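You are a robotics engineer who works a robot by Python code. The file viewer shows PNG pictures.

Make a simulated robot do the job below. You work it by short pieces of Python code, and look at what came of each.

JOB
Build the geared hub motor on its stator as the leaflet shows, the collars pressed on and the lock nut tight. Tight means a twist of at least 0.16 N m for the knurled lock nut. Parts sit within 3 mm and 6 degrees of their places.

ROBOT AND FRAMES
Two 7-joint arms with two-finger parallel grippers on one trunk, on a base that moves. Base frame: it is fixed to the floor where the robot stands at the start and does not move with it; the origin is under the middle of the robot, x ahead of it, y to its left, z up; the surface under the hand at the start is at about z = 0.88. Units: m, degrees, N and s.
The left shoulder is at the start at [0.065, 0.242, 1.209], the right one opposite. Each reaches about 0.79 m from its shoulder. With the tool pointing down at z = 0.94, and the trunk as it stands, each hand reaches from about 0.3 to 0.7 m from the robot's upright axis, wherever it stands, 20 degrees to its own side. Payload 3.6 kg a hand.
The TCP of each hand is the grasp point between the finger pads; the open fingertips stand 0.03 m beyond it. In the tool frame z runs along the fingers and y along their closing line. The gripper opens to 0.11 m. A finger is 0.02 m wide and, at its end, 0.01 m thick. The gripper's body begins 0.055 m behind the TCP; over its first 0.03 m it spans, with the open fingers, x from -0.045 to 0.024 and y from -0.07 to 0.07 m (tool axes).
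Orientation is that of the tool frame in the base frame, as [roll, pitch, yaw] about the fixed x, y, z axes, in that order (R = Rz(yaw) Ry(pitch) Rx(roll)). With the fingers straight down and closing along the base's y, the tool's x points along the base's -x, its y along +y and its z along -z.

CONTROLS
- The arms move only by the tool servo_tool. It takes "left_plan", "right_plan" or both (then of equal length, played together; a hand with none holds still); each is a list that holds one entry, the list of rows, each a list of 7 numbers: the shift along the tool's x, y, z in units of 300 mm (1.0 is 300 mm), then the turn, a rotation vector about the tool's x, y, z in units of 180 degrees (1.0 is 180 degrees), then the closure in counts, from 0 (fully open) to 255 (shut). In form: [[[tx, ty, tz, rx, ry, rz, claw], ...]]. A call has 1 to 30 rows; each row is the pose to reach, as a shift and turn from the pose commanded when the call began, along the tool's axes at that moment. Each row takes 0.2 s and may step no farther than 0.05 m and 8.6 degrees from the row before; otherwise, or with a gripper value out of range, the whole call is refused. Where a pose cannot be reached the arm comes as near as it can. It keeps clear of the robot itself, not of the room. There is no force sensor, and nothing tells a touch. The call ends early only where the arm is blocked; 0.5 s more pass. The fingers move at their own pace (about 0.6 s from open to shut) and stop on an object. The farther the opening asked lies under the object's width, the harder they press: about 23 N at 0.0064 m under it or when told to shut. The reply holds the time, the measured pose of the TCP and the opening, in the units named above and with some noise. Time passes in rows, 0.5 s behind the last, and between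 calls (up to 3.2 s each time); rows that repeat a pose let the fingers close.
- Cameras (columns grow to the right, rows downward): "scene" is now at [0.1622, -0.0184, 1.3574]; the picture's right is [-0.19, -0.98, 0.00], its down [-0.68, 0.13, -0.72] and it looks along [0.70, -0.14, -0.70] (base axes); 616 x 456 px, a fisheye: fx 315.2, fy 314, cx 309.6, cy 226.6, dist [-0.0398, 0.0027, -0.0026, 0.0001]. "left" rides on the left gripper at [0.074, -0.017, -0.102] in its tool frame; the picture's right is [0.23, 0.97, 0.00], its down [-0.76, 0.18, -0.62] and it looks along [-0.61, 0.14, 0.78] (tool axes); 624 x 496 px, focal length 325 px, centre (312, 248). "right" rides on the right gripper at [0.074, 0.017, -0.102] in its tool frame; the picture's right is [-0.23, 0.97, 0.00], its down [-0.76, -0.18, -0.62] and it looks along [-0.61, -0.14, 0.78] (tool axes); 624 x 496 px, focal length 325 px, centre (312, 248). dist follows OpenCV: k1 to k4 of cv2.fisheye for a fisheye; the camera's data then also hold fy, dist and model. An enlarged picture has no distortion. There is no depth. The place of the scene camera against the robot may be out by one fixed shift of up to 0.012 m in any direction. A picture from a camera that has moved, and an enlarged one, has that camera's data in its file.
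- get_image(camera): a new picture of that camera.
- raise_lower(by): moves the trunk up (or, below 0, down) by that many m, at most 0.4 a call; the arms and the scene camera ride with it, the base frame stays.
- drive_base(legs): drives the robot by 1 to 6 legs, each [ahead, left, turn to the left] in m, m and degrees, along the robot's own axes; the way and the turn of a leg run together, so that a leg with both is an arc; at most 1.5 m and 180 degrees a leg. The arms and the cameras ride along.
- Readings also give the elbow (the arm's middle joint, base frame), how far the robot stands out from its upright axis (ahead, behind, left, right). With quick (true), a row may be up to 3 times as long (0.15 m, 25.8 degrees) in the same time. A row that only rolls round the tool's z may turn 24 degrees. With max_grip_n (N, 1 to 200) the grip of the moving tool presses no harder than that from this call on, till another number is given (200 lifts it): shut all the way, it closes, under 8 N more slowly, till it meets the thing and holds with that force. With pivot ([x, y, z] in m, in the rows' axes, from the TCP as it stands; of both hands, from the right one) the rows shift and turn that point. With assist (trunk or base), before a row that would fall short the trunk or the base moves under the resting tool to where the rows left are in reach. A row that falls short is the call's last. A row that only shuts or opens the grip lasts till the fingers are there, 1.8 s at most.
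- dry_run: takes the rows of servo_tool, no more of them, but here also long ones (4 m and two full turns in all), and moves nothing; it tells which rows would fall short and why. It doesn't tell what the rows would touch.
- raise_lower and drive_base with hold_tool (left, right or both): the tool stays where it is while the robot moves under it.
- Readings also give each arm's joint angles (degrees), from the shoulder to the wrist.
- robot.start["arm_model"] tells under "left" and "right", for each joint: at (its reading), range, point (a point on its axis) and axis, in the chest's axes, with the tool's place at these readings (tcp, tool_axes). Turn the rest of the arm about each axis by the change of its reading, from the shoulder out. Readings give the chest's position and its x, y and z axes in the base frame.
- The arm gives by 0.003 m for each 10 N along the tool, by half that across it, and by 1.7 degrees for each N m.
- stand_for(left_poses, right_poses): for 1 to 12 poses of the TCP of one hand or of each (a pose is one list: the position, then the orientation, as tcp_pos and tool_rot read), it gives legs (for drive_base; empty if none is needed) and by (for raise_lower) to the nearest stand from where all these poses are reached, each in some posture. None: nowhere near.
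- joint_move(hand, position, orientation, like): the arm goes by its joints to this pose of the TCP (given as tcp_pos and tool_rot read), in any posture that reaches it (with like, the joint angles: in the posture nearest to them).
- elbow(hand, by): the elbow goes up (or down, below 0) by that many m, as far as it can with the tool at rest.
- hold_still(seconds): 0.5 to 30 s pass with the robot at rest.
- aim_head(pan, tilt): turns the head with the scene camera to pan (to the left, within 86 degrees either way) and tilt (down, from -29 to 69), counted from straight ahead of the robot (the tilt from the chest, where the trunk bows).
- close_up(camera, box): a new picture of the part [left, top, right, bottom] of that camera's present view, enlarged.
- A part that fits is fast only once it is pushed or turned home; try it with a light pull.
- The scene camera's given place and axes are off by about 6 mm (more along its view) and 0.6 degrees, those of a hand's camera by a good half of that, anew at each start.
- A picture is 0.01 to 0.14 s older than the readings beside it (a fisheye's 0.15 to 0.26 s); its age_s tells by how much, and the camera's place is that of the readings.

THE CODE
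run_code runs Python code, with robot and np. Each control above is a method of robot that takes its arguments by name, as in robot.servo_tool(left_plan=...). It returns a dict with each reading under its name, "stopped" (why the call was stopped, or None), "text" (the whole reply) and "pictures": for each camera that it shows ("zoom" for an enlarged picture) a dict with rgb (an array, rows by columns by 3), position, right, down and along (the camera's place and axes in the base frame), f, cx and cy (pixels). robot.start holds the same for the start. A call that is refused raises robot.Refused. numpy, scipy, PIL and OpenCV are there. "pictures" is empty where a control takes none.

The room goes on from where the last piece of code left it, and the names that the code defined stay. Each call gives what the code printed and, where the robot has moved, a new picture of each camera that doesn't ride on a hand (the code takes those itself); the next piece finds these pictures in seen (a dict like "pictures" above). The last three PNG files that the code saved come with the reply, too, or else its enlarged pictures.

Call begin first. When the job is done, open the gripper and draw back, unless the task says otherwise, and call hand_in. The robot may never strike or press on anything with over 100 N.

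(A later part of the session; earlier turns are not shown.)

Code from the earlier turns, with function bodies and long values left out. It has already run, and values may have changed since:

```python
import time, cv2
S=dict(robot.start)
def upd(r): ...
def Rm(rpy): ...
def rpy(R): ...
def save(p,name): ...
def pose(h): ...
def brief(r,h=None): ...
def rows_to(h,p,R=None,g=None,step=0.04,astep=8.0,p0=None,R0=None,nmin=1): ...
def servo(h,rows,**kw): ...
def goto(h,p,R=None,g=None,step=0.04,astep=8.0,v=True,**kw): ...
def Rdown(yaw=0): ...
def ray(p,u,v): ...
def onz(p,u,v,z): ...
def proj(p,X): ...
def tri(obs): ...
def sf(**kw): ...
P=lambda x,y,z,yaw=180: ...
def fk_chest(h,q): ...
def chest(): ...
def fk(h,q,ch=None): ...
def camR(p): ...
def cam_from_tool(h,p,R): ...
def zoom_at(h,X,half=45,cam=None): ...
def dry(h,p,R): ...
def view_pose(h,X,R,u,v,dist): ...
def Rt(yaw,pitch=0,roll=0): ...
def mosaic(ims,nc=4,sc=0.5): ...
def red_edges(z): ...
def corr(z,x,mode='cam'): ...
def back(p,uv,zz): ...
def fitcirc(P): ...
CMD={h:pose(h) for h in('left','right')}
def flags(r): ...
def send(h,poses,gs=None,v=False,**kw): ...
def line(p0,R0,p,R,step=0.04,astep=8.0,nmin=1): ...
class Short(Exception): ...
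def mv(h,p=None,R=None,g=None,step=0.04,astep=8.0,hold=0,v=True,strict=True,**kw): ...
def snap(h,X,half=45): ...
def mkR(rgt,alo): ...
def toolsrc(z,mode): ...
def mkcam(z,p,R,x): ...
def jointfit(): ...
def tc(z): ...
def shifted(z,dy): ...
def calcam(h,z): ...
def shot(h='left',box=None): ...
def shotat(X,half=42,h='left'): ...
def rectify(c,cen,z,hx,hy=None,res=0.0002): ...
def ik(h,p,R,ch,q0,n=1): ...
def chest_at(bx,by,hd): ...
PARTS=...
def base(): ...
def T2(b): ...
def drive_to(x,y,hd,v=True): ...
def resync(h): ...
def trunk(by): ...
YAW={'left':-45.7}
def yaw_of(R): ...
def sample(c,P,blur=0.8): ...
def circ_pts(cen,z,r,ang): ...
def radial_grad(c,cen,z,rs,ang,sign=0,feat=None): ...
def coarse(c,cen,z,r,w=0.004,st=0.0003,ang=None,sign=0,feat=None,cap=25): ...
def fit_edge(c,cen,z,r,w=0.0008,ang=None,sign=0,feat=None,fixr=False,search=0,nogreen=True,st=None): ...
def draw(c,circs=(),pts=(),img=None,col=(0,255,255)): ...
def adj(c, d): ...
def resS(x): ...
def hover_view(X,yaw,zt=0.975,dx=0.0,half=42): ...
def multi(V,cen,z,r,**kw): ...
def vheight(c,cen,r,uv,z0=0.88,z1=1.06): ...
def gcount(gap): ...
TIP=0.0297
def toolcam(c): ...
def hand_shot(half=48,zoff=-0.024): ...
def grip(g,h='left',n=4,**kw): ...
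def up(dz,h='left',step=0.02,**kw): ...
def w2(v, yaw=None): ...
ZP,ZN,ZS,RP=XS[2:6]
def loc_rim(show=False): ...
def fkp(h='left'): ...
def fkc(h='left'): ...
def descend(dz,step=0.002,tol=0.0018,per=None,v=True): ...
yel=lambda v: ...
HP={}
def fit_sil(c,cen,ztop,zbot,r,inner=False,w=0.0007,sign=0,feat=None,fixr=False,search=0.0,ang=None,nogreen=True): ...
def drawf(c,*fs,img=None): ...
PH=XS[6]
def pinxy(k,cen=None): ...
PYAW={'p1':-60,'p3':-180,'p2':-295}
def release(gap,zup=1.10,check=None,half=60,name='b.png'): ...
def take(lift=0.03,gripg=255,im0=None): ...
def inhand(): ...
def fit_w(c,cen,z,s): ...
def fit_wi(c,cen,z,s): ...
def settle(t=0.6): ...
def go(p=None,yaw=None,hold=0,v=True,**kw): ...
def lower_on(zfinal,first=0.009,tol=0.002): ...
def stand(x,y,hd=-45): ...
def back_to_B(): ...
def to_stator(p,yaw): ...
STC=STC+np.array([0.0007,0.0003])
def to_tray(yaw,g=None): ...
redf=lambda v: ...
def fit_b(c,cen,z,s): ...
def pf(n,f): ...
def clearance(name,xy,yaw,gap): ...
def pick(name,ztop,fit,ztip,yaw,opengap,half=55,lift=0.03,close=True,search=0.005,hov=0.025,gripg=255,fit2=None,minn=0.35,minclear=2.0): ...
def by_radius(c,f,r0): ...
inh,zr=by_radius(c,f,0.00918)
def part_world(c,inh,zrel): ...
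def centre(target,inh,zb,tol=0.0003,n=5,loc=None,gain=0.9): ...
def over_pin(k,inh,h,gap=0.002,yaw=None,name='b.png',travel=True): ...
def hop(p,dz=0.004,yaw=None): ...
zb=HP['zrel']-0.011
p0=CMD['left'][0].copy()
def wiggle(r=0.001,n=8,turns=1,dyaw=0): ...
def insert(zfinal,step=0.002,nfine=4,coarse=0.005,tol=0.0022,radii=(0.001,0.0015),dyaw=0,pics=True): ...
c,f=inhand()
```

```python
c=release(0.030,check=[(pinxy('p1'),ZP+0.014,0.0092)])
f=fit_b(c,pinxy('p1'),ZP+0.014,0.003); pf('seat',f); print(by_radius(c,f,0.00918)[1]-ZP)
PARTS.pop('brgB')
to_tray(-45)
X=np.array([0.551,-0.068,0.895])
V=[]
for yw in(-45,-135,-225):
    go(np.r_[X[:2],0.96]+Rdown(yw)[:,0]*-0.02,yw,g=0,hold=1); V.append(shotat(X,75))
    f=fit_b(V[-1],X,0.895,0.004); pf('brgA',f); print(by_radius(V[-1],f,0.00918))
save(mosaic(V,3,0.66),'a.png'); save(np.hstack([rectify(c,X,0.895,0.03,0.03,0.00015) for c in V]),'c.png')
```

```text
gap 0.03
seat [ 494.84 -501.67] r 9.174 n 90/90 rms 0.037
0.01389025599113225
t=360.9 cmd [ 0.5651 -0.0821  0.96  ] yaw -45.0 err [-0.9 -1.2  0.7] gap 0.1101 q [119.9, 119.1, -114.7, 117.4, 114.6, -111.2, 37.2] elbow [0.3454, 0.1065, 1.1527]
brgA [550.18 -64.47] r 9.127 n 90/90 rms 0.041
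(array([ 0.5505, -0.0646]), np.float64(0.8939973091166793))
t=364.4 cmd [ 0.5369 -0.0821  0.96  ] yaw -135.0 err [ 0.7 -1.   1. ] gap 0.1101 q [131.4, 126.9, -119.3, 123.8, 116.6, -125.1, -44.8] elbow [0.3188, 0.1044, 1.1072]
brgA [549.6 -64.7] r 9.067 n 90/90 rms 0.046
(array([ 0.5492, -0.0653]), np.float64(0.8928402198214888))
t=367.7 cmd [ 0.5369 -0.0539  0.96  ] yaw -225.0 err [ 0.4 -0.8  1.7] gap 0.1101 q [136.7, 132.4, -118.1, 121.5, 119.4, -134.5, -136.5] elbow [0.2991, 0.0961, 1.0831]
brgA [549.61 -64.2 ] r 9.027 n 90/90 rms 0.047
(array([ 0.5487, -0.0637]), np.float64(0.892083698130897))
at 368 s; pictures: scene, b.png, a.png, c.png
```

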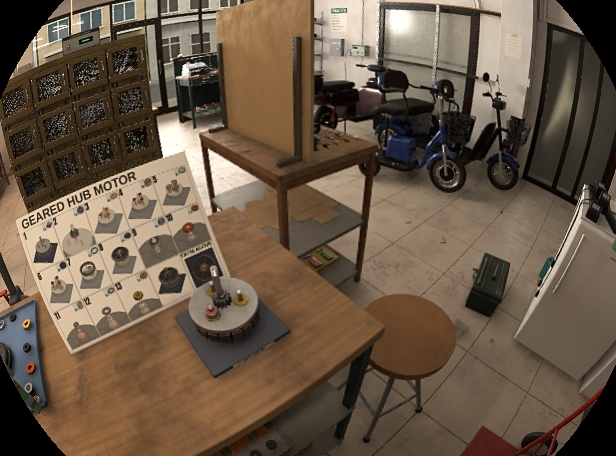

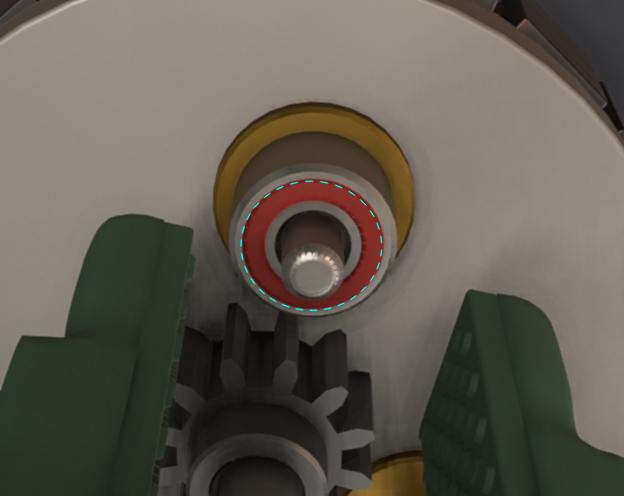

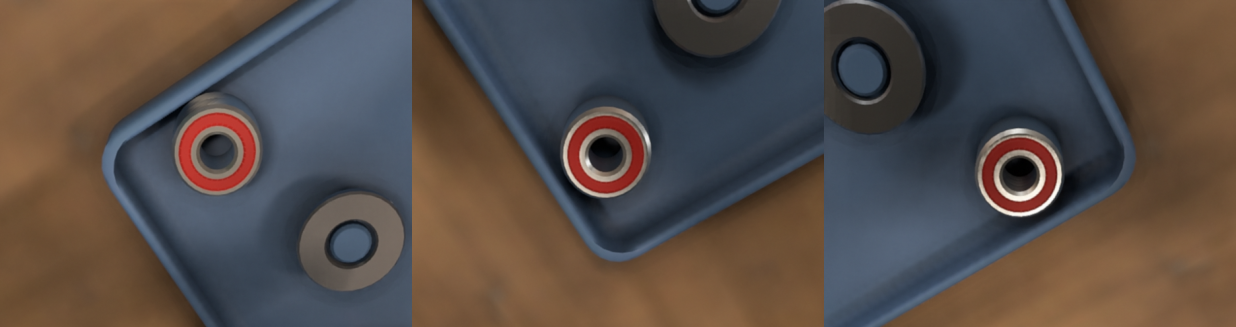

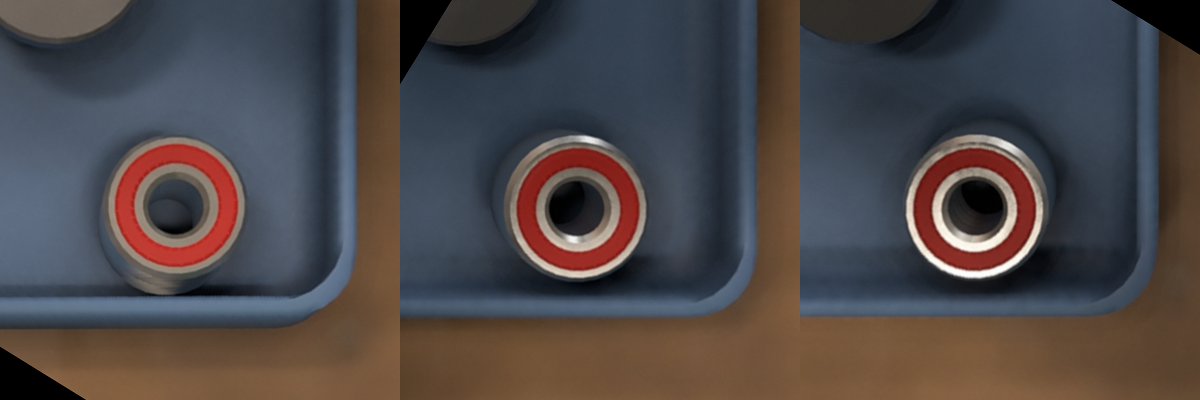

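```python
PARTS['brgA']=(0.5497,-0.0645)
go([0.552,-0.0627,0.96],0,g=gcount(0.028),v=False)
go([0.552,-0.0627,0.8975+TIP],hold=1,step=0.01)
c=hand_shot(50,-0.03); f=fit_b(c,PARTS['brgA'],0.8945,0.003); pf('b',f); print(by_radius(c,f,0.00918),S['left_finger_gap'])
def footprint(c,z,gap,th=0.011,img=None):
    im=(c['rgb'] if img is None else img).copy(); p=c['cmd'][0]
    for s in(-1,1):
        P=np.array([np.r_[p[:2]+w2([a,s*b+0.0003]),z] for a,b in[(-0.0095,gap/2),(0.0095,gap/2),(0.0095,gap/2+th),(-0.0095,gap/2+th)]])
        cv2.polylines(im,[np.round(proj(c,P)*16).astype(np.int32)],True,(255,255,0),1,cv2.LINE_AA,4)
    return im
save(footprint(c,0.8945,0.028),'a.png')
```

```text
t=376.2 cmd [ 0.552  -0.0627  0.9272] yaw 0.0 err [ 1.1 -1.6  0.6] gap 0.0281 q [104.0, 119.5, -112.5, 117.5, 106.4, -92.1, 72.9] elbow [0.3362, 0.1178, 1.1901]
b [550.14 -64.24] r 9.209 n 90/90 rms 0.029
(array([ 0.5499, -0.0643]), np.float64(0.8949450715759847)) 0.0281
at 376 s; pictures: scene, a.png
```

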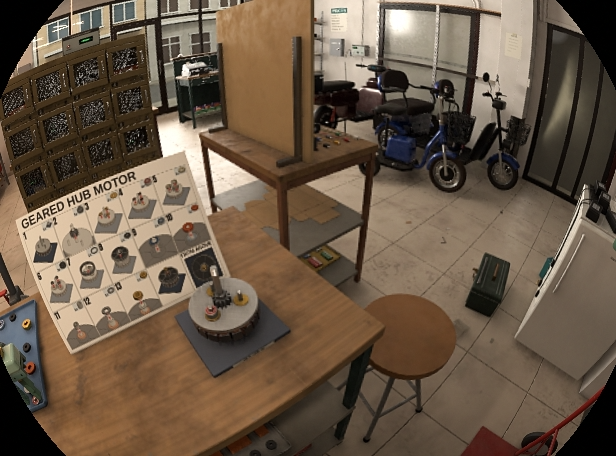

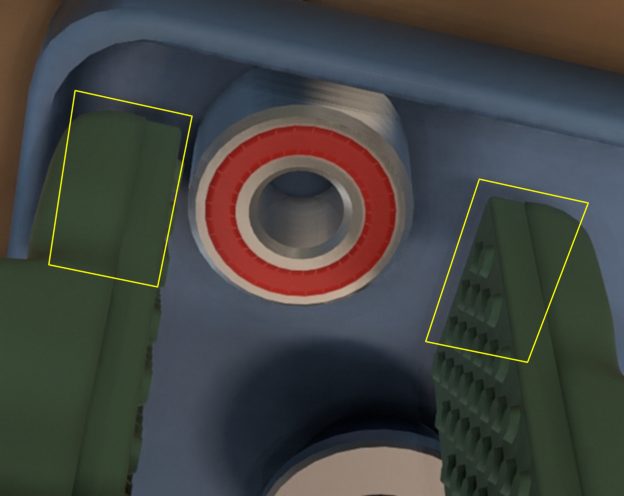

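```python
go([0.5515,-0.0630,0.8975+TIP],hold=1,v=False)
ok=descend(0.009,0.003,tol=0.0022)
HP.update(zrel=0.895-CMD['left'][0][2],fit=fit_b,half=45)
if ok:
    go(CMD['left'][0]+[0,0,0],g=gcount(0.0225),hold=1,v=False)
    inh=take(); c,f=inhand(); inh,zr=by_radius(c,f,0.00918); print(inh*1000,zr,HP['zrel']); HP['zrel']=zr
else: save(hand_shot(50),'a.png')
```

```text
lag [(3.0, [-0.7, -0.2, 0.1]), (6.0, [-0.6, -0.7, 0.1]), (9.0, [0.2, 0.4, -0.4])]
gap 0.0209
in hand [-1.77  0.23] r 9.19 n 90/90 rms 0.028
in hand [-1.76  0.23] r 9.193 n 90/90 rms 0.026
gap 0.0209
in hand [-1.76  0.23] r 9.193 n 90/90 rms 0.026
[-1.871  0.203] -0.023012394747639553 -0.023199999999999887
at 386 s; pictures: scene, a.png
```

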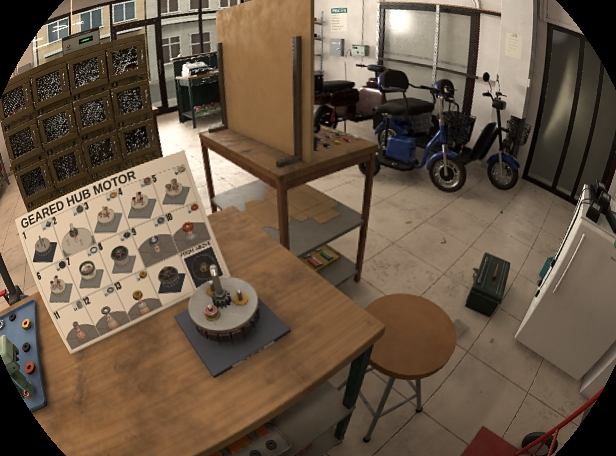

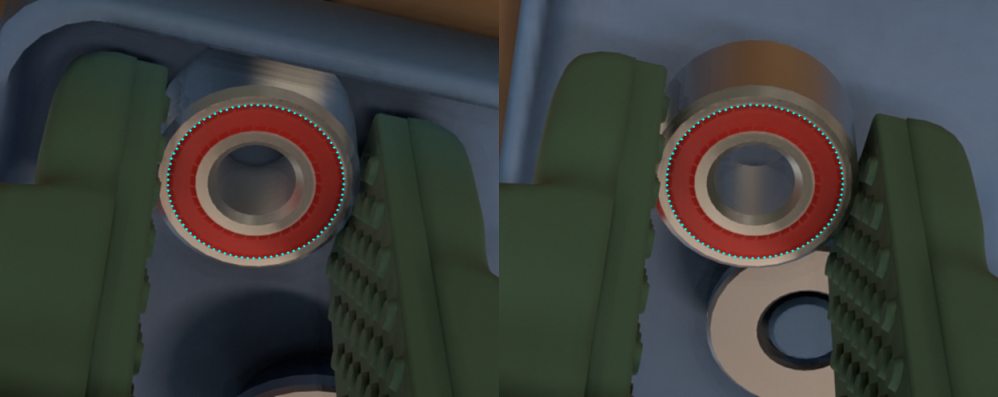

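```python
def loc_rim(v=False):
    c=shotat([*STC,ZP],half=105)
    f=fit_edge(c,STC,ZP,RP,w=0.001,sign=-1,search=0.004,ang=np.radians(np.arange(0,360,2.)))
    zz=c['position'][2]-(c['position'][2]-ZP)*RP/f['r']; zz=0.5*(zz+ZP+0.0002); cc,_=fitcirc(back(c,f['uv'],zz))
    if v: print(f"rim {(cc-STC)*1000} dz {(zz-ZP)*1000:.2f} n {f['n']}")
    return c,f,cc,zz-ZP
def centre(target,inh,zb,n=3,loc=None,nmin=25):
    T=[];C=[];D=[]
    for i in range(n):
        c,f,cc,dz=(loc or loc_rim)(); off=part_world(c,inh,zb)[:2]-target(cc); print('   off(tool)',(w2(off,-YAW['left'])*1000).round(2),'dz',round(dz*1000,2),'n',f['n'])
        if f['n']<nmin or np.linalg.norm(off)>0.004: save(drawf(c,f),'b.png'); raise Exception('check')
        T.append(CMD['left'][0][:2]-off); C.append(cc); D.append(dz)
        hop(np.r_[np.mean(T,0),CMD['left'][0][2]])
    return c,f,np.mean(C,0),float(np.mean(D))
cc,dz=over_pin('p3',inh,0.011); zb=HP['zrel']-0.011
ok=insert(ZP+0.003+0.0008-zb); c,f=inhand()
```

```text
t=396.9 cmd [ 0.5437 -0.5308  1.0161] yaw -180.0 err [ 0.5 -0.9  1.3] gap 0.0209 q [80.9, 36.0, -66.7, 85.6, 121.1, -128.0, -43.3] elbow [0.5181, -0.2471, 1.1523]
   off(tool) [0.88 0.26] dz -0.19 n 56
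   off(tool) [-0.19  0.12] dz -0.14 n 57
   off(tool) [-0.39 -0.21] dz -0.58 n 86
insert True [(2.0, 1.0), (4.0, 1.6), (6.0, 0.6), (8.0, 0.7), (13.0, 0.5), (18.0, 0.9), (20.7, 0.6)]
in hand [-1.86  0.18] r 9.13 n 90/90 rms 0.035
at 411 s; pictures: scene, b.png, a.png
```

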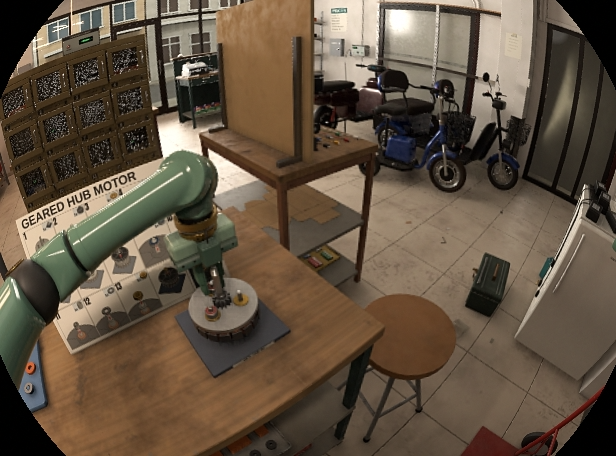

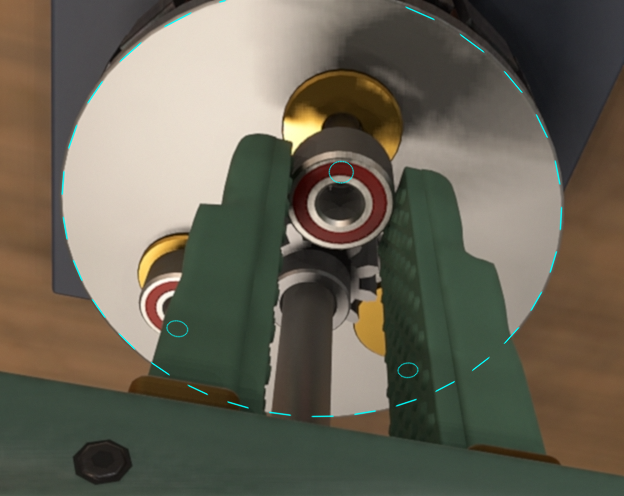

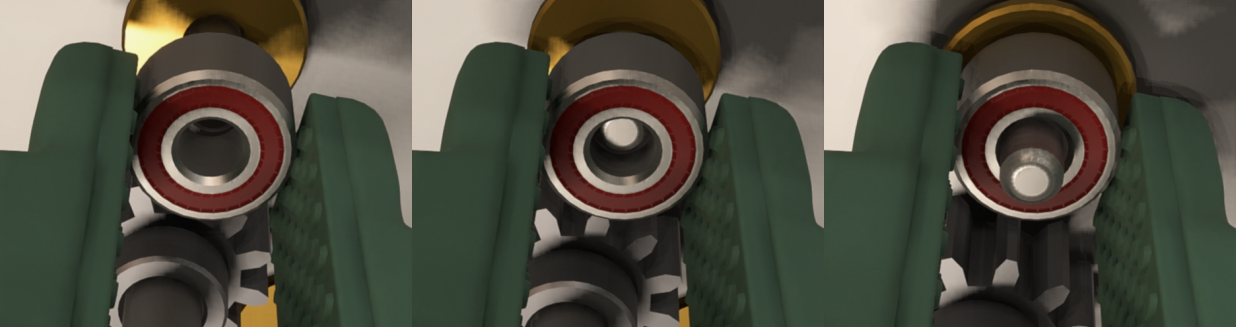

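```python
c=release(0.030,check=[(pinxy('p3'),ZP+0.014,0.0092)])
f=fit_b(c,pinxy('p3'),ZP+0.014,0.003); pf('seat',f); print(by_radius(c,f,0.00918)[1]-ZP)
PARTS.pop('brgA')
def to_A(x=0.0,y=0.0,hd=-45,yaw=-90):
    p0=CMD['left'][0]
    if p0[2]<1.09: go([p0[0],p0[1],1.10],v=False)
    go([0.47,-0.38,1.12],np.clip(YAW['left'],-150,0),v=False); go([0.50,-0.15,1.08],yaw,v=False); stand(x,y,hd)
to_A(0,0)
go([0.62,0.30,1.02],v=False)
inh=pick('brgC',0.895,fit_b,0.8885,-90,0.032,half=45,search=0.006)
c,f=inhand(); inh,zr=by_radius(c,f,0.00918); print(inh*1000,zr,HP['zrel']); HP['zrel']=zr
```

```text
gap 0.03
seat [ 545.18 -531.02] r 9.075 n 90/90 rms 0.043
0.012130619103967288
base [ -0.0007  -0.001  -45.8   ] tcp [0.4962 0.1477 1.08  ] -90.05
t=426.5 cmd [0.706  0.347  0.9432] yaw -90.0 err [-0.4 -1.2  2.1] gap 0.0319 q [120.5, 101.6, -120.7, 63.2, 118.9, -97.0, -52.1] elbow [0.4211, 0.3585, 1.1794]
hover [704.21 348.45] r 9.156 n 90/90 rms 0.028
clear (4.1, 'rim')
lag [(4.0, [-0.4, 0.6, -0.1]), (8.0, [0.5, 0.6, 1.1]), (12.0, [0.6, 0.3, 0.4])]
low [-0.02 -0.75] r 9.1 n 90/90 rms 0.024
gap 0.0205
in hand [ 0.18 -0.04] r 9.102 n 90/90 rms 0.028
in hand [ 0.19 -0.03] r 9.105 n 90/90 rms 0.028
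gap 0.0205
in hand [ 0.19 -0.03] r 9.102 n 90/90 rms 0.029
[0.8447 0.1133] -0.0243155043945458 -0.023199999999999887
at 436 s; pictures: scene, b.png, a.png
```

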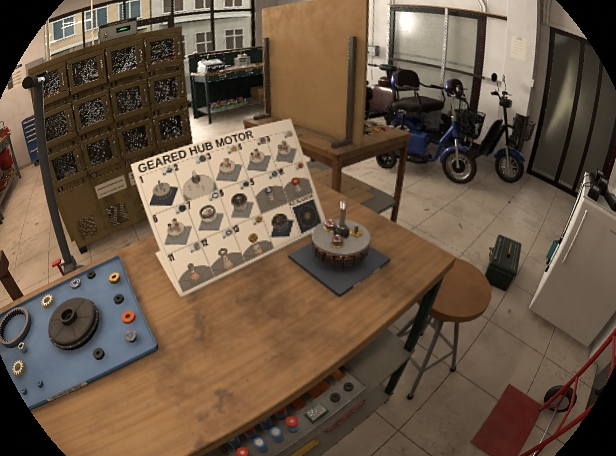

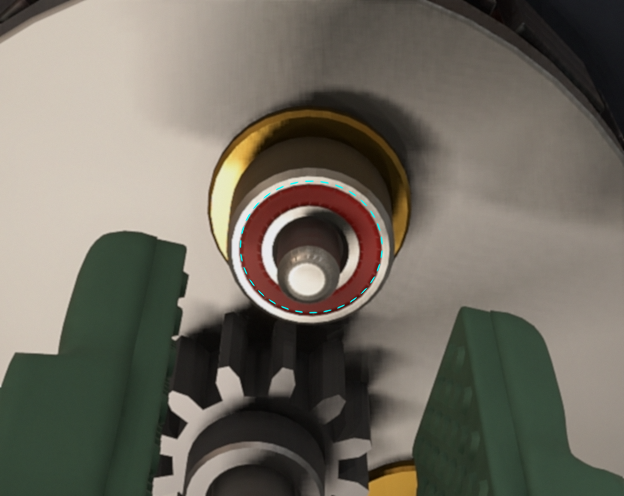

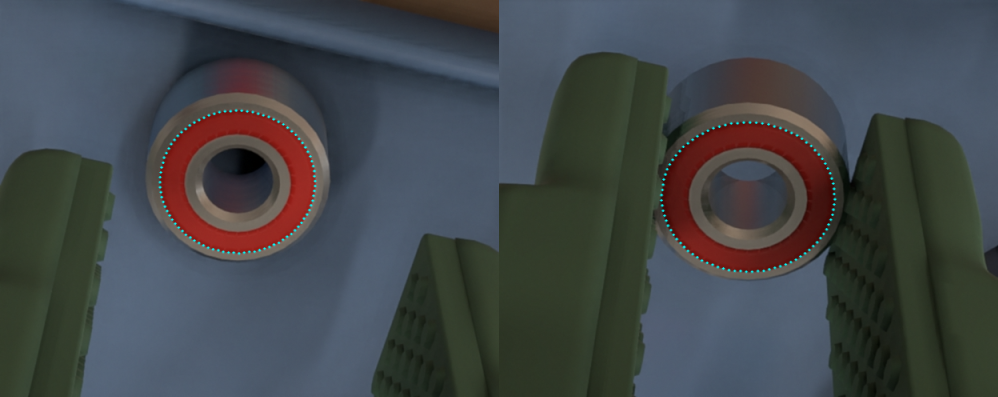

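```python
PARTS.pop('brgC')
HP['zrel']=-0.0241; inh=np.array([0.0007,0.00015])
back_to_B()
cc,dz=over_pin('p2',inh,0.011); zb=HP['zrel']-0.011
ok=insert(ZP+0.003+0.0008-zb); c,f=inhand()
```

```text
base [  0.004   -0.3008 -45.6   ] tcp [ 0.5026 -0.0306  1.08  ] -89.98
t=451.0 cmd [ 0.495  -0.5612  1.0172] yaw -295.0 err [0.1 0.2 1.6] gap 0.0205 q [78.9, 29.6, -63.0, 88.8, 123.7, -135.6, -145.8] elbow [0.507, -0.2824, 1.1358]
   off(tool) [0.25 0.54] dz -0.28 n 107
   off(tool) [-0.03  0.28] dz -0.51 n 103
   off(tool) [ 0.29 -0.34] dz -0.15 n 105
insert True [(2.0, 0.6), (4.0, 0.8), (6.0, 1.1), (8.0, 0.3), (13.0, 0.5), (18.0, 0.6), (20.7, 0.6)]
in hand [0.9  0.13] r 9.126 n 90/90 rms 0.038
at 465 s; pictures: scene, b.png, a.png
```

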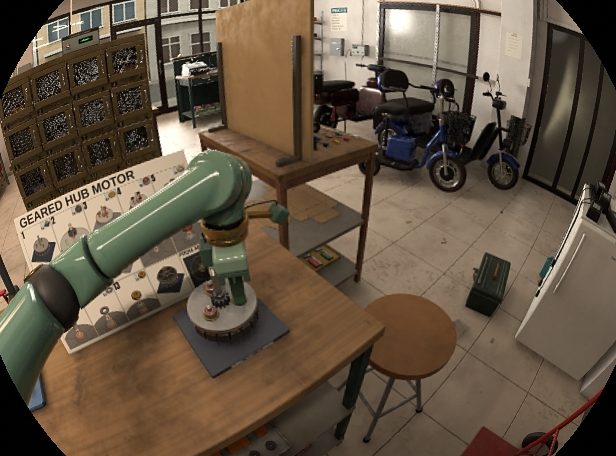

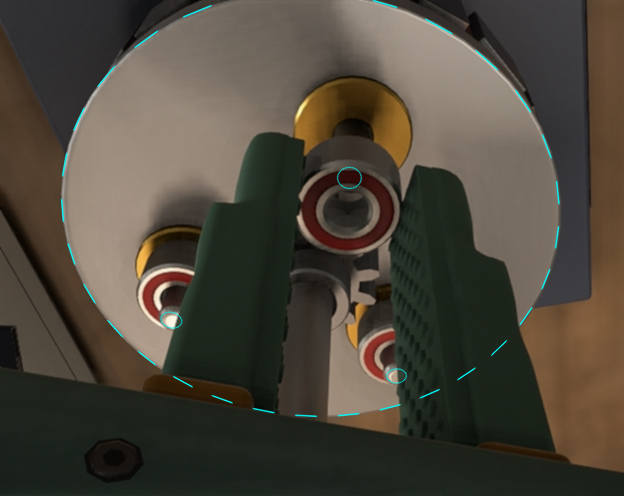

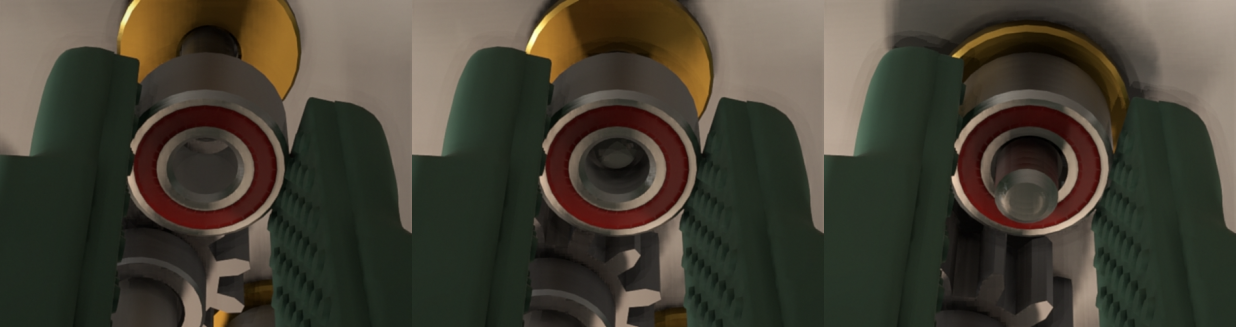

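```python
c=release(0.030,check=[(pinxy('p2',cc),ZP+0.014,0.0092)])
go(np.r_[STC+Rdown(-240)[:2,0]*-0.04,1.085],-240,g=0,hold=1)
c,f,cc,dz=loc_rim(True)
cs=shotat([*STC,ZP+0.015],60)
save(draw(c,[(pinxy(k,cc),ZP+dz+0.014,0.0092) for k in PYAW]),'a.png')
save(rectify(cs,cc,ZP+dz+0.0158,0.03,0.03,0.0001),'c.png')
```

```text
gap 0.0304
t=471.3 cmd [ 0.4919 -0.4965  1.085 ] yaw -240.0 err [-0.7 -1.3  1.6] gap 0.1095 q [99.4, 43.9, -81.0, 102.3, 137.2, -124.5, -92.3] elbow [0.5334, -0.2137, 1.2267]
rim [0.7175 0.0299] dz -0.46 n 109
at 471 s; pictures: scene, b.png, a.png, c.png
```

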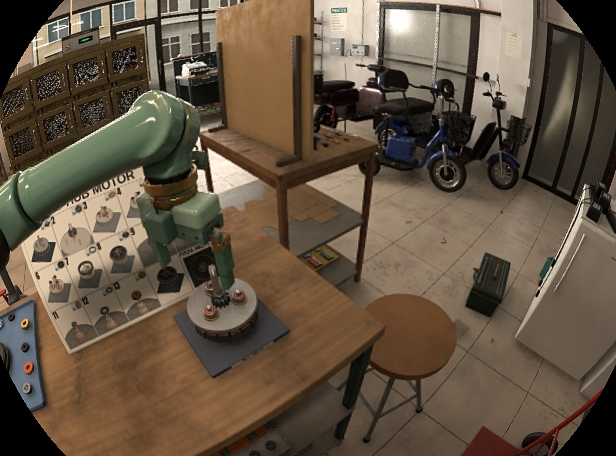

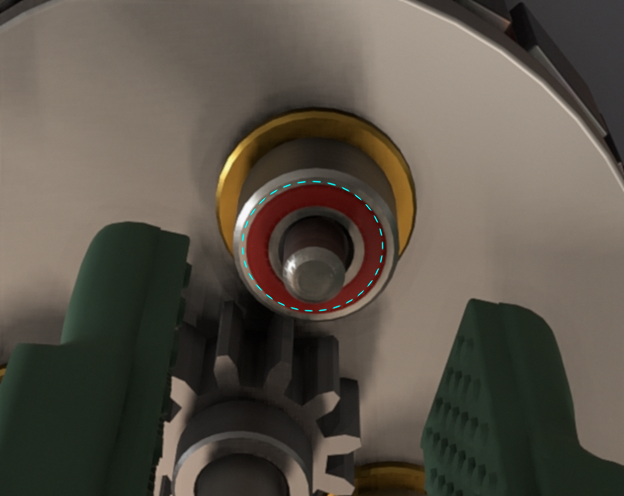

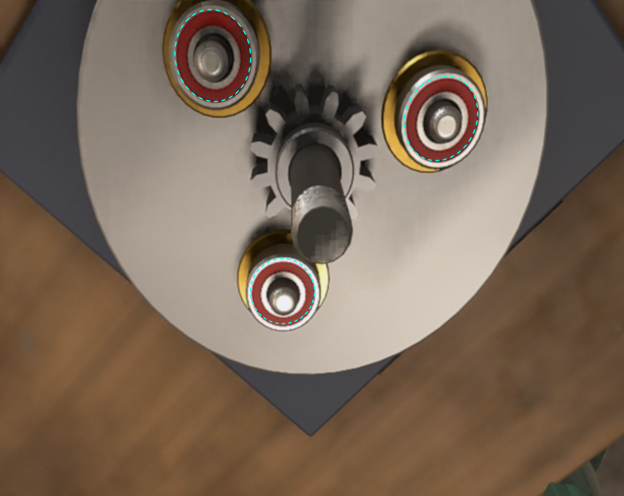

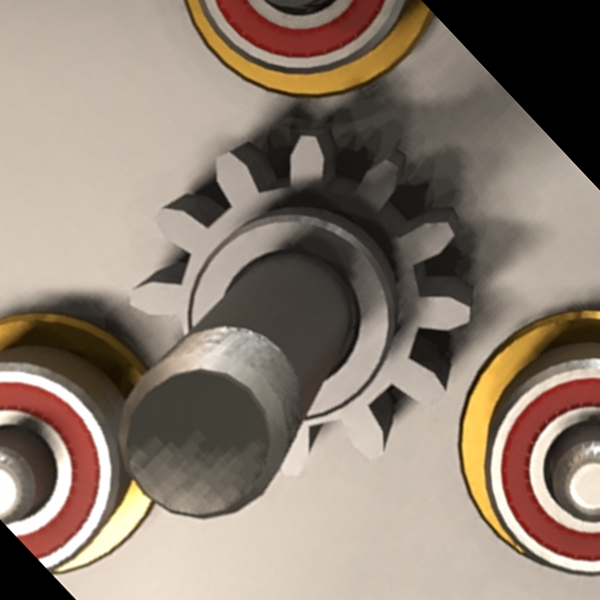

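```python
def gear_outline(N,prof,nseg=4):
    """prof: [(r,halfwidth)...] root->tip; returns points, outward normals for phase 0"""
    pts=[];nr=[]
    poly=[(r,-h) for r,h in prof]+[(r,h) for r,h in prof[::-1]]
    for a,b in zip(poly[:-1],poly[1:]):
        a=np.array(a);b=np.array(b);d=b-a;n=np.array([d[1],-d[0]])/np.linalg.norm(d)
        for t in (np.arange(nseg)+0.5)/nseg: pts.append(a+t*d);nr.append(n)
    pts=np.array(pts);nr=np.array(nr);P=[];Nn=[]
    for k in range(N):
        a=2*np.pi*k/N;R=np.array([[np.cos(a),-np.sin(a)],[np.sin(a),np.cos(a)]]);P.append(pts@R.T);Nn.append(nr@R.T)
    return np.vstack(P),np.vstack(Nn),N,np.array(poly)
def rot2(a): a=np.radians(a); return np.array([[np.cos(a),-np.sin(a)],[np.sin(a),np.cos(a)]])
def fit_gear(c,G,cen,z,search=0.0008,sign=0,feat=None,ph0=None,prange=None,cap=30,mask=None):
    P,Nn,N,_=G; cen=np.array(cen[:2],float)
    def score(phs,D,e):
        out=np.zeros((len(phs),len(D)))
        for i,ph in enumerate(phs):
            R=rot2(ph); p=P@R.T; n=Nn@R.T
            if mask is not None: m=mask(p); p=p[m]; n=n[m]
            Q=cen+D[:,None,None,:]+np.stack([p-e*n,p+e*n],1)[None]
            v,ok=sample(c,np.concatenate([Q,np.full(Q.shape[:-1]+(1,),z)],-1))
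            green=((v[...,1]>v[...,0]*1.1)&(v[...,1]>v[...,2]*1.12)).any(-1)
            if feat is not None: v=feat(v)[...,None]
            d=v[:,:,1]-v[:,:,0]; g=np.linalg.norm(d,axis=-1) if sign==0 else np.maximum(0,sign*d.sum(-1))
            out[i]=(np.minimum(g,cap)*ok.all(-1)*~green).mean(1)
        return out
    def grid(s,n): d=np.linspace(-s,s,n); return np.stack(np.meshgrid(d,d,indexing='ij'),-1).reshape(-1,2)
    st=360/N/24; phs=np.arange(-180/N,180/N,st) if ph0 is None else ph0+np.arange(-prange,prange+1e-6,st)
    D=grid(search,max(3,int(2*search/0.0004)+1)); s=score(phs,D,0.0003); i,j=np.unravel_index(np.argmax(s),s.shape); ph=phs[i]; cen=cen+D[j]; q0=s.max()/(np.median(s)+1e-9)
    phs=ph+np.linspace(-st,st,9); D=grid(0.0003,7); s=score(phs,D,0.00015); i,j=np.unravel_index(np.argmax(s),s.shape)
    ph=phs[i]; cen=cen+D[j]; Pw=np.c_[cen+P@rot2(ph).T,np.full(len(P),z)]
    return dict(c=cen,ph=float(ph),z=z,q=float(q0),uv=proj(c,Pw[::2]),r=0,n=len(P) if q0>1.5 else 0,N=len(P),rms=float(s.max()))
GS=gear_outline(12,[(0.0122,0.00145),(0.0148,0.0017),(0.0169,0.00075)])
f=fit_gear(cs,GS,cc,ZP+dz+0.0158); print(f['ph'],(f['c']-cc)*1000,f['q']); save(drawf(cs,f),'a.png')
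to_A(0,-0.03)
X=np.array([0.650,0.270,0.895]); V=[]
for yw in(-90,0):
    go(np.r_[X[:2],0.96]+Rdown(yw)[:,0]*0.02,yw,g=0,hold=1); V.append(shotat(X,65))
save(mosaic(V,2,1),'b.png'); save(np.hstack([rectify(c,X,0.895,0.028,0.028,0.0001) for c in V]),'c.png')
```

```text
-3.125 [-0.6  0. ] 1.8975972091473332
base [  0.001   -0.0301 -45.6   ] tcp [0.496  0.1207 1.08  ] -90.05
t=482.9 cmd [0.65 0.29 0.96] yaw -90.0 err [0.2 0.7 1. ] gap 0.1095 q [143.4, 118.2, -120.8, 85.7, 112.0, -123.9, -29.9] elbow [0.3686, 0.3499, 1.1123]
t=486.3 cmd [0.63 0.27 0.96] yaw 0.0 err [ 1.2 -0.4  1.7] gap 0.1095 q [126.8, 117.0, -115.0, 93.6, 114.3, -113.6, 62.0] elbow [0.3578, 0.3672, 1.1424]
at 486 s; pictures: scene, a.png, b.png, c.png
```

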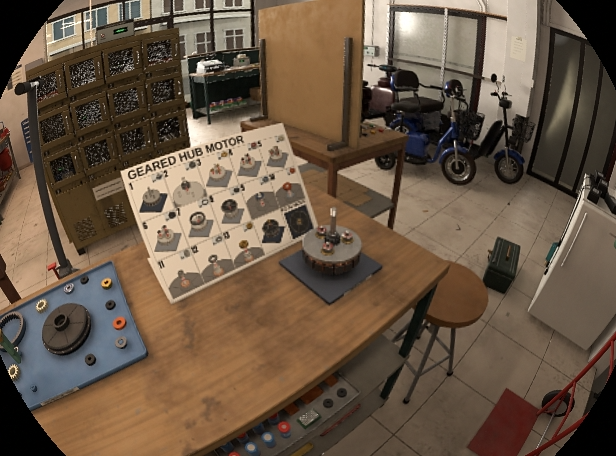

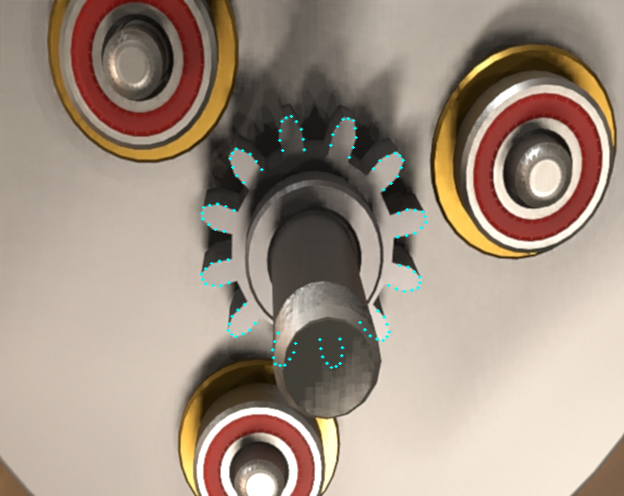

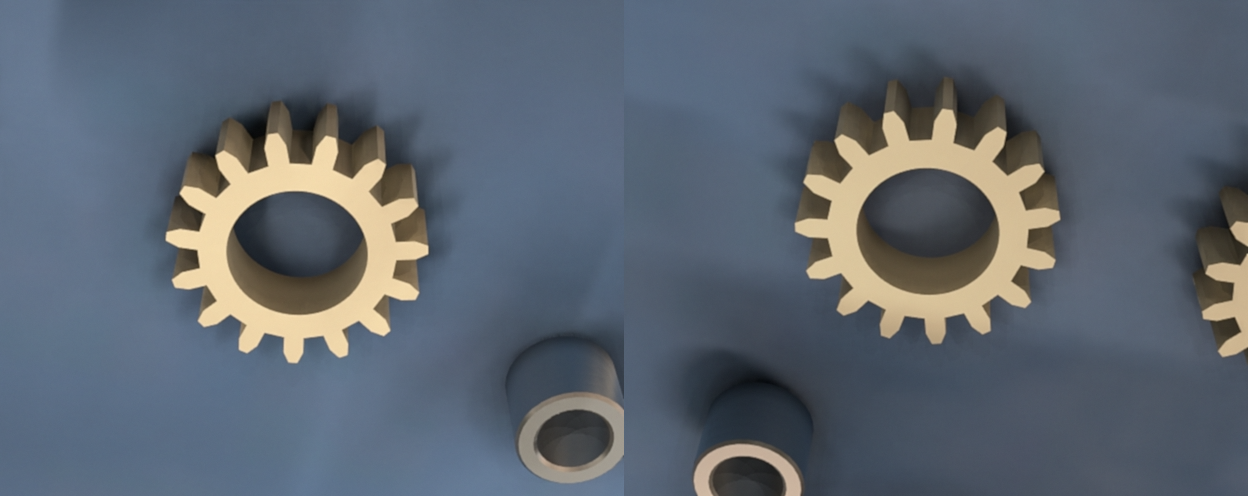

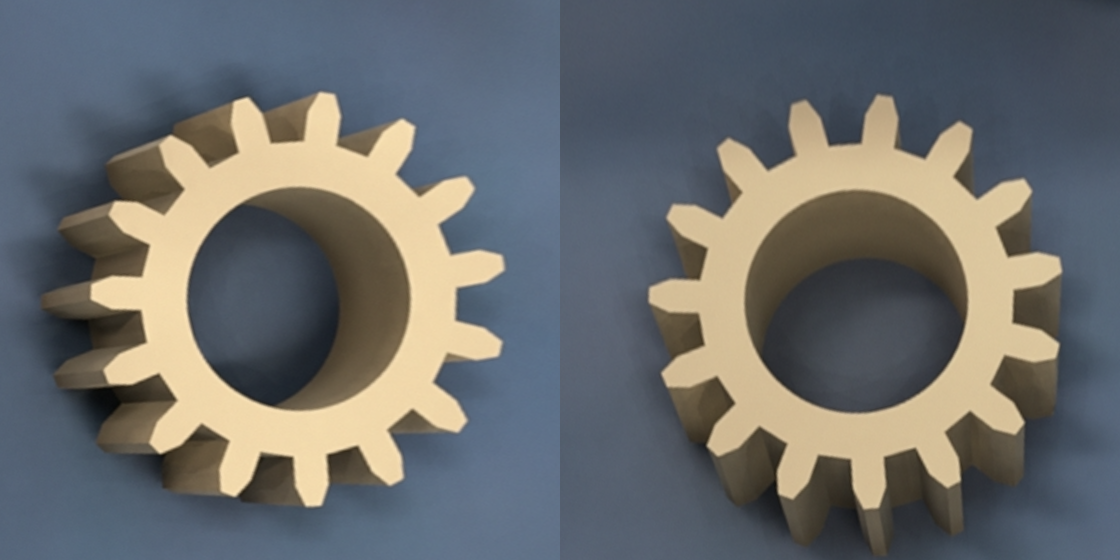

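```python
GP=gear_outline(15,[(0.016,0.0016),(0.0186,0.0017),(0.0208,0.00075)])
lum=lambda v:v.mean(-1)
def fit_p(c,cen,z,s):
    f=fit_edge(c,cen,z,0.01115,search=s,sign=1,feat=lum,w=0.0006); g=fit_gear(c,GP,f['c'],z,search=0.0003,sign=-1,feat=lum)
    f['ph']=g['ph']; f['uv']=np.vstack([f['uv'],g['uv']]); print('   phase',round(g['ph'],1),'q',round(g['q'],2),'dc',((g['c']-f['c'])*1000).round(2)); return f
for c in V: f=fit_p(c,[0.648,0.268],0.896,0.004); pf('p',f)
PARTS['planetB']=tuple(f['c'])
def gear_yaw(ph,want): # tool y lies at yaw+90; a tooth must point along +-y
    return want+((ph-90-want+6)%12-6)
yw=gear_yaw(f['ph'],-65); print(yw,clearance('planetB',f['c'],yw,0.052))
inh=pick('planetB',0.896,fit_p,0.8885,yw,0.052,half=62)
c,f=inhand(); inh,zr=by_radius(c,f,0.01115); print(inh*1000,zr,HP['zrel'])
```

```text
phase -8.2 q 17.46 dc [0. 0.]
p [648.03 268.7 ] r 11.112 n 90/90 rms 0.031
   phase -8.0 q 30.37 dc [0. 0.]
p [647.3  268.29] r 11.102 n 90/90 rms 0.026
-62.0 (17.6, 'wB')
t=490.3 cmd [0.6473 0.2683 0.9432] yaw -62.0 err [0.  1.5 1.3] gap 0.0524 q [139.3, 116.6, -124.1, 88.2, 110.8, -115.9, -1.6] elbow [0.3683, 0.3512, 1.1206]
   phase -8.0 q 20.01 dc [0. 0.]
hover [647.96 268.77] r 11.074 n 90/90 rms 0.025
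clear (18.2, 'wB')
lag [(4.0, [0.1, -0.2, 0.6]), (8.0, [0.7, -0.2, 1.6]), (12.0, [0.6, -0.4, 0.9])]
   phase 6.2 q 14.63 dc [0. 0.]
low [ 0.07 -0.47] r 11.076 n 90/90 rms 0.022
gap 0.0403
   phase 6.2 q 14.49 dc [0. 0.]
in hand [-0.54  0.12] r 11.088 n 83/90 rms 0.023
   phase 6.2 q 11.71 dc [0. 0.]
in hand [-0.56  0.13] r 11.1 n 88/90 rms 0.027
gap 0.0403
   phase 6.2 q 11.96 dc [0.1 0. ]
in hand [-0.56  0.13] r 11.1 n 89/90 rms 0.027
[-0.2161  0.2043] -0.02278315155136118 -0.022199999999999886
at 500 s; pictures: scene, a.png
```

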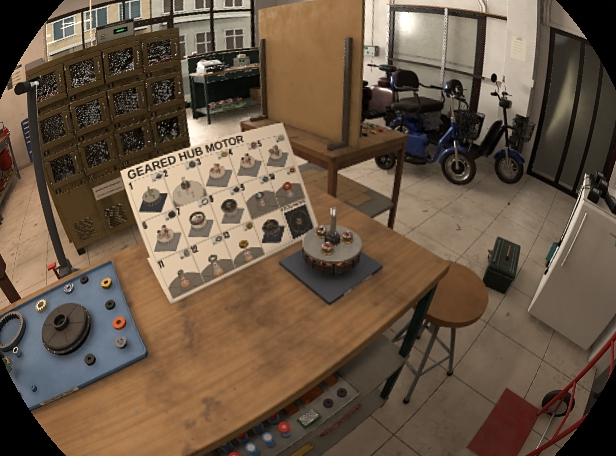

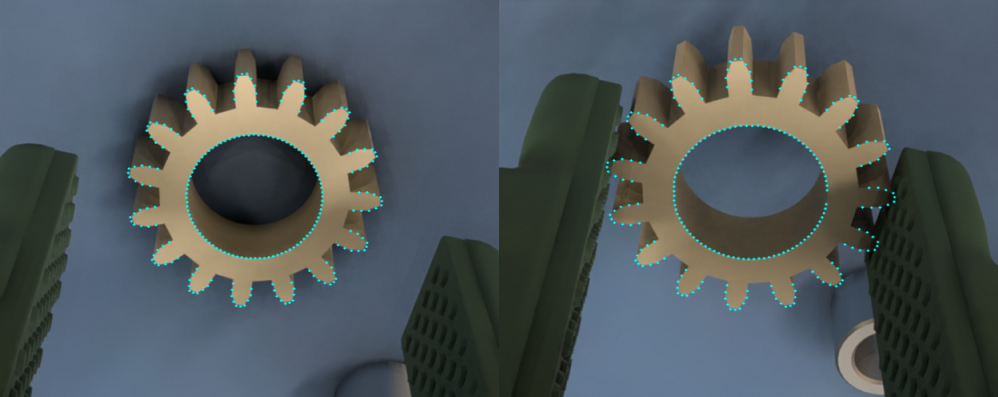

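```python
PARTS.pop('planetB'); HP['zrel']=-0.0226; inh=np.array([-0.00035,0.00018]); phh=6.2; PHS=-3.1
def planet_yaw(k,phh,phs):
    al=np.degrees(PH)+{'p3':0,'p1':120,'p2':240}[k]; ds=(phs-al+15)%30-15; y=al-0.8*ds-phh; w={'p1':-60,'p3':-180,'p2':-298}[k]
    return w+((y-w+12)%24-12)
def over_pin(k,inh,h,gap=0.002,yaw=None,name='b.png',travel=True,ztop=None):
    yaw=PYAW[k] if yaw is None else yaw; zb=HP['zrel']-h
    p=np.r_[pinxy(k)-w2(inh,yaw),(ZN if ztop is None else ztop)+gap-zb]
    if travel: to_stator(np.r_[p[:2],max(p[2]+0.004,ZN+0.004-zb)],yaw); go(p,step=0.003,hold=1,v=False)
    c,f,cc,dz=centre(lambda cc:pinxy(k,cc),inh,zb)
    save(draw(c,[(f['c'],f['z'],f['r'])]+[(pinxy(q,cc),ZN+dz,0.0025) for q in PYAW]),name)
    return cc,dz
back_to_B()
yw=planet_yaw('p3',phh,PHS); print(yw)
cc,dz=over_pin('p3',inh,0.012,yaw=yw,ztop=ZP+0.016); zb=HP['zrel']-0.012
c=hand_shot(75,-0.03); g=fit_gear(c,GS,cc,ZP+dz+0.0158,ph0=PHS,prange=5); print(g['ph'],g['q'])
save(drawf(c,g),'a.png')
save(robot.close_up(camera='scene',box=[185,255,255,325])['pictures']['zoom'],'c.png')
```

```text
base [ -0.0005  -0.2974 -45.4   ] tcp [ 0.4991 -0.0298  1.08  ] -61.99
-171.20722937237306
t=513.8 cmd [ 0.5452 -0.5309  1.0147] yaw -171.2 err [-1.1 -1.1  2.5] gap 0.0401 q [82.8, 36.7, -69.2, 84.6, 121.3, -125.3, -37.2] elbow [0.5141, -0.2454, 1.1583]
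   off(tool) [ 1.43 -0.18] dz -0.56 n 55
   off(tool) [0.06 0.31] dz -0.28 n 61
   off(tool) [ 0.66 -0.18] dz -0.46 n 59
-3.1 1.5596606754369202
at 521 s; pictures: scene, b.png, a.png, c.png
```

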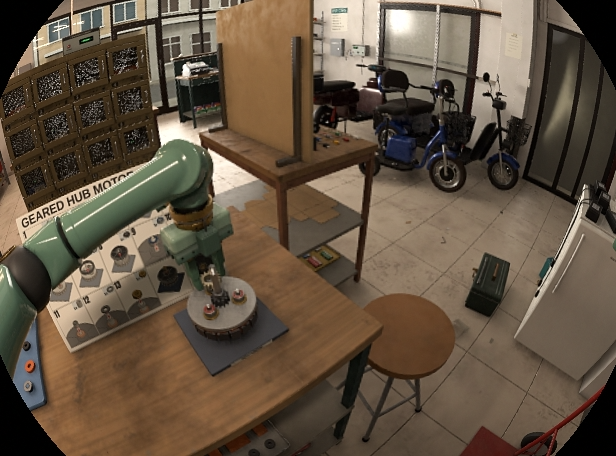

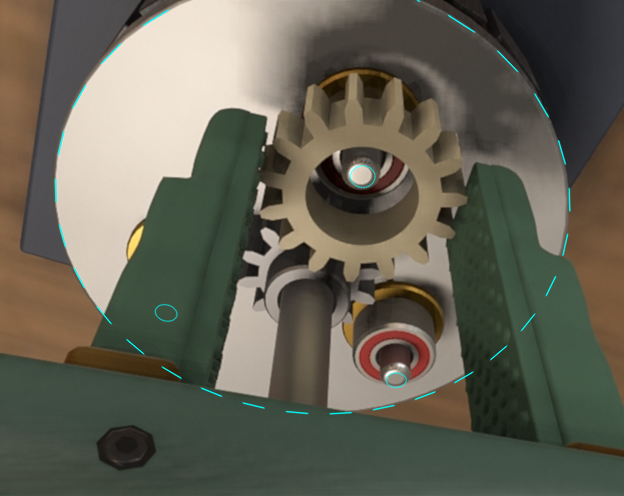

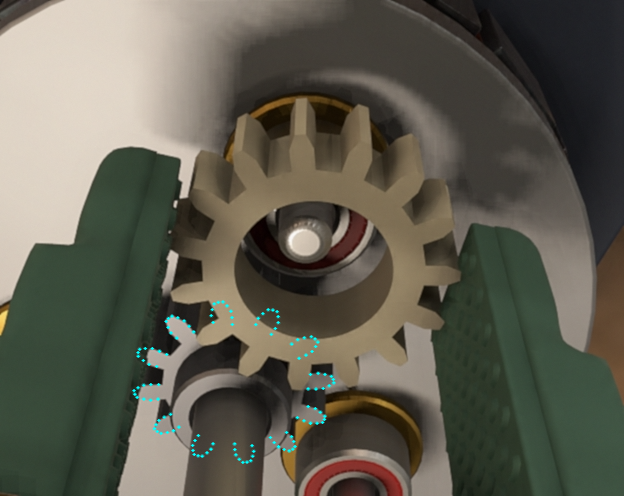

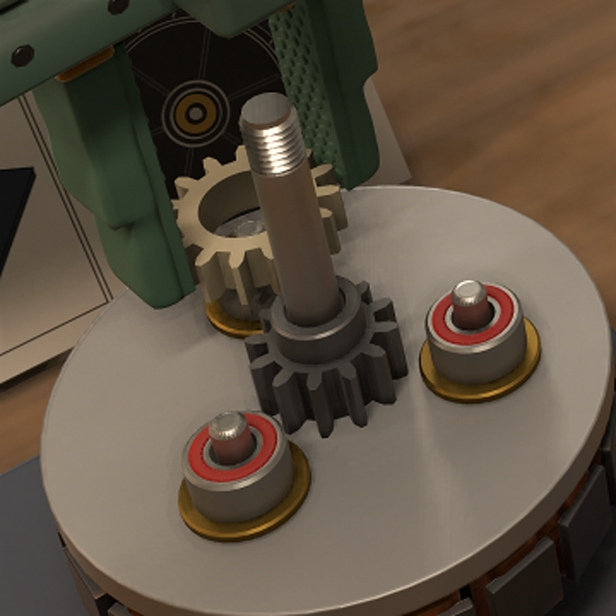

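```python
ok=insert(ZP+0.003+0.0006-zb,nfine=5,dyaw=2); c,f=inhand()
```

```text
insert True [(2.0, 0.8), (4.0, 1.2), (6.0, 0.8), (8.0, 0.5), (10.0, 0.3), (14.4, -0.2)]
   phase 6.0 q 6.59 dc [ 0.  -0.1]
in hand [-0.25  0.18] r 11.12 n 90/90 rms 0.025
at 528 s; pictures: scene, a.png
```

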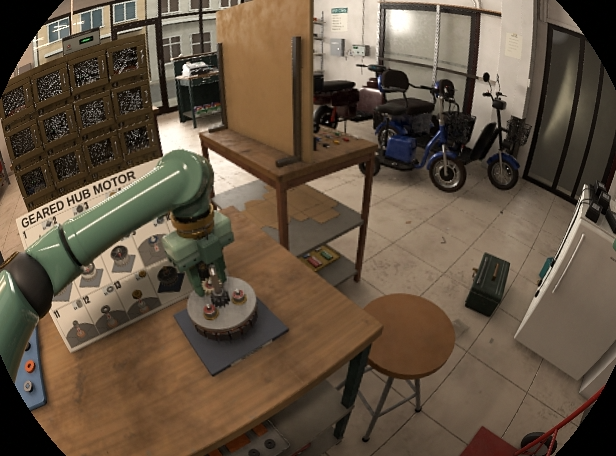

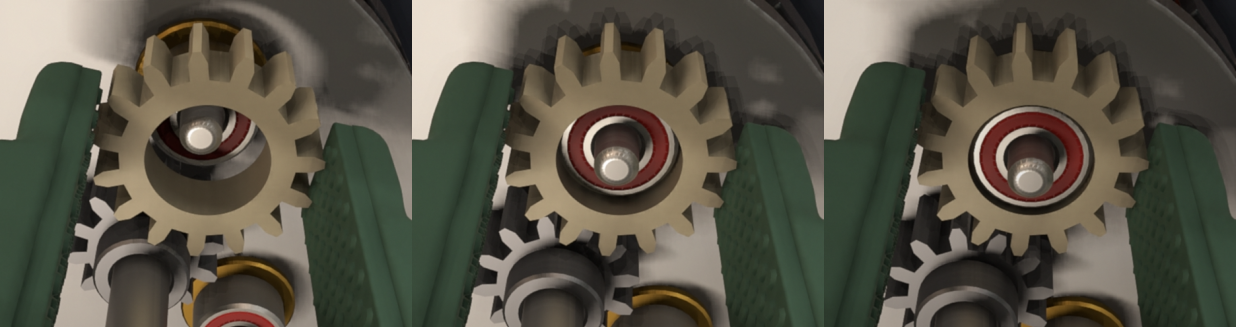

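```python
def after_planet(k):
    grip(gcount(0.050)); p=CMD['left'][0]; go([p[0],p[1],p[2]+0.035],step=0.015,hold=1,v=False)
    c,f,cc,dz=loc_rim(); c=shotat([*(STC*0.6+pinxy(k)*0.4),ZP+0.015],70)
    g=fit_gear(c,GS,cc,ZP+dz+0.0158); f=fit_p(c,pinxy(k,cc),ZP+dz+0.015,0.001); pf('planet',f); print('sun',g['ph'],g['q'],'planet off',(f['c']-pinxy(k,cc))*1000)
    save(drawf(c,g,f),'b.png'); go([p[0],p[1],1.10],v=False); return g['ph']
PHS=after_planet('p3')
def fetch_planet(name,want):
    X=np.array(PARTS[name]); go(np.r_[X,0.99],want,g=gcount(0.052),v=False); go(np.r_[X,0.95],hold=1)
    c=shotat([*X,0.896],62); f=fit_p(c,X,0.896,0.006); pf('p',f); PARTS[name]=tuple(f['c']); yw=gear_yaw(f['ph'],want); print(yw,clearance(name,f['c'],yw,0.052))
    pick(name,0.896,fit_p,0.8885,yw,0.052,half=62)
    c,f=inhand(); inh,zr=by_radius(c,f,0.01114); print(inh*1000,zr,HP['zrel']); HP['zrel']=zr; PARTS.pop(name); return inh,f['ph']
to_A(0,-0.03); go([0.6,0.28,1.02],v=False)
inh,phh=fetch_planet('planetC',-90)
```

```text
gap 0.0503
   phase 3.0 q 11.36 dc [-0.1  0. ]
planet [ 546.39 -530.65] r 11.139 n 90/90 rms 0.033
sun -3.4375 1.9006916980911592 planet off [-0.9152 -0.1591]
base [ -0.0018  -0.0333 -45.7   ] tcp [0.4989 0.1167 1.08  ] -90.14
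t=543.9 cmd [0.646 0.335 0.95 ] yaw -90.0 err [ 0.  -1.1  3.3] gap 0.0521 q [134.5, 118.1, -115.2, 80.0, 111.1, -117.2, -40.5] elbow [0.3555, 0.3562, 1.1268]
   phase 9.8 q 19.84 dc [0. 0.]
p [643.93 336.4 ] r 11.083 n 90/90 rms 0.026
-92.25 (14.6, 'rim')
t=545.9 cmd [0.6439 0.3364 0.9432] yaw -92.3 err [-1.6  1.1  2. ] gap 0.0521 q [134.6, 118.9, -115.8, 80.0, 110.2, -116.1, -43.6] elbow [0.3545, 0.3564, 1.1253]
   phase 9.8 q 19.4 dc [0. 0.]
hover [644.77 334.7 ] r 11.08 n 90/90 rms 0.023
clear (16.3, 'rim')
lag [(4.0, [-0.8, -0.3, 0.3]), (8.0, [-0.1, 0.6, 0.6]), (12.0, [-0.3, -0.5, 0.5])]
   phase 5.8 q 15.78 dc [0. 0.]
low [-0.5  -0.72] r 11.041 n 90/90 rms 0.024
gap 0.0399
   phase 5.8 q 16.27 dc [0. 0.]
in hand [-0.06  0.08] r 11.01 n 90/90 rms 0.025
   phase 5.8 q 10.46 dc [0. 0.]
in hand [-0.07  0.07] r 11.02 n 90/90 rms 0.023
gap 0.0399
   phase 5.8 q 10.39 dc [0. 0.]
in hand [-0.07  0.07] r 11.02 n 90/90 rms 0.022
[0.7602 0.2518] -0.023607678228609152 -0.022199999999999886
at 556 s; pictures: scene, b.png, a.png
```

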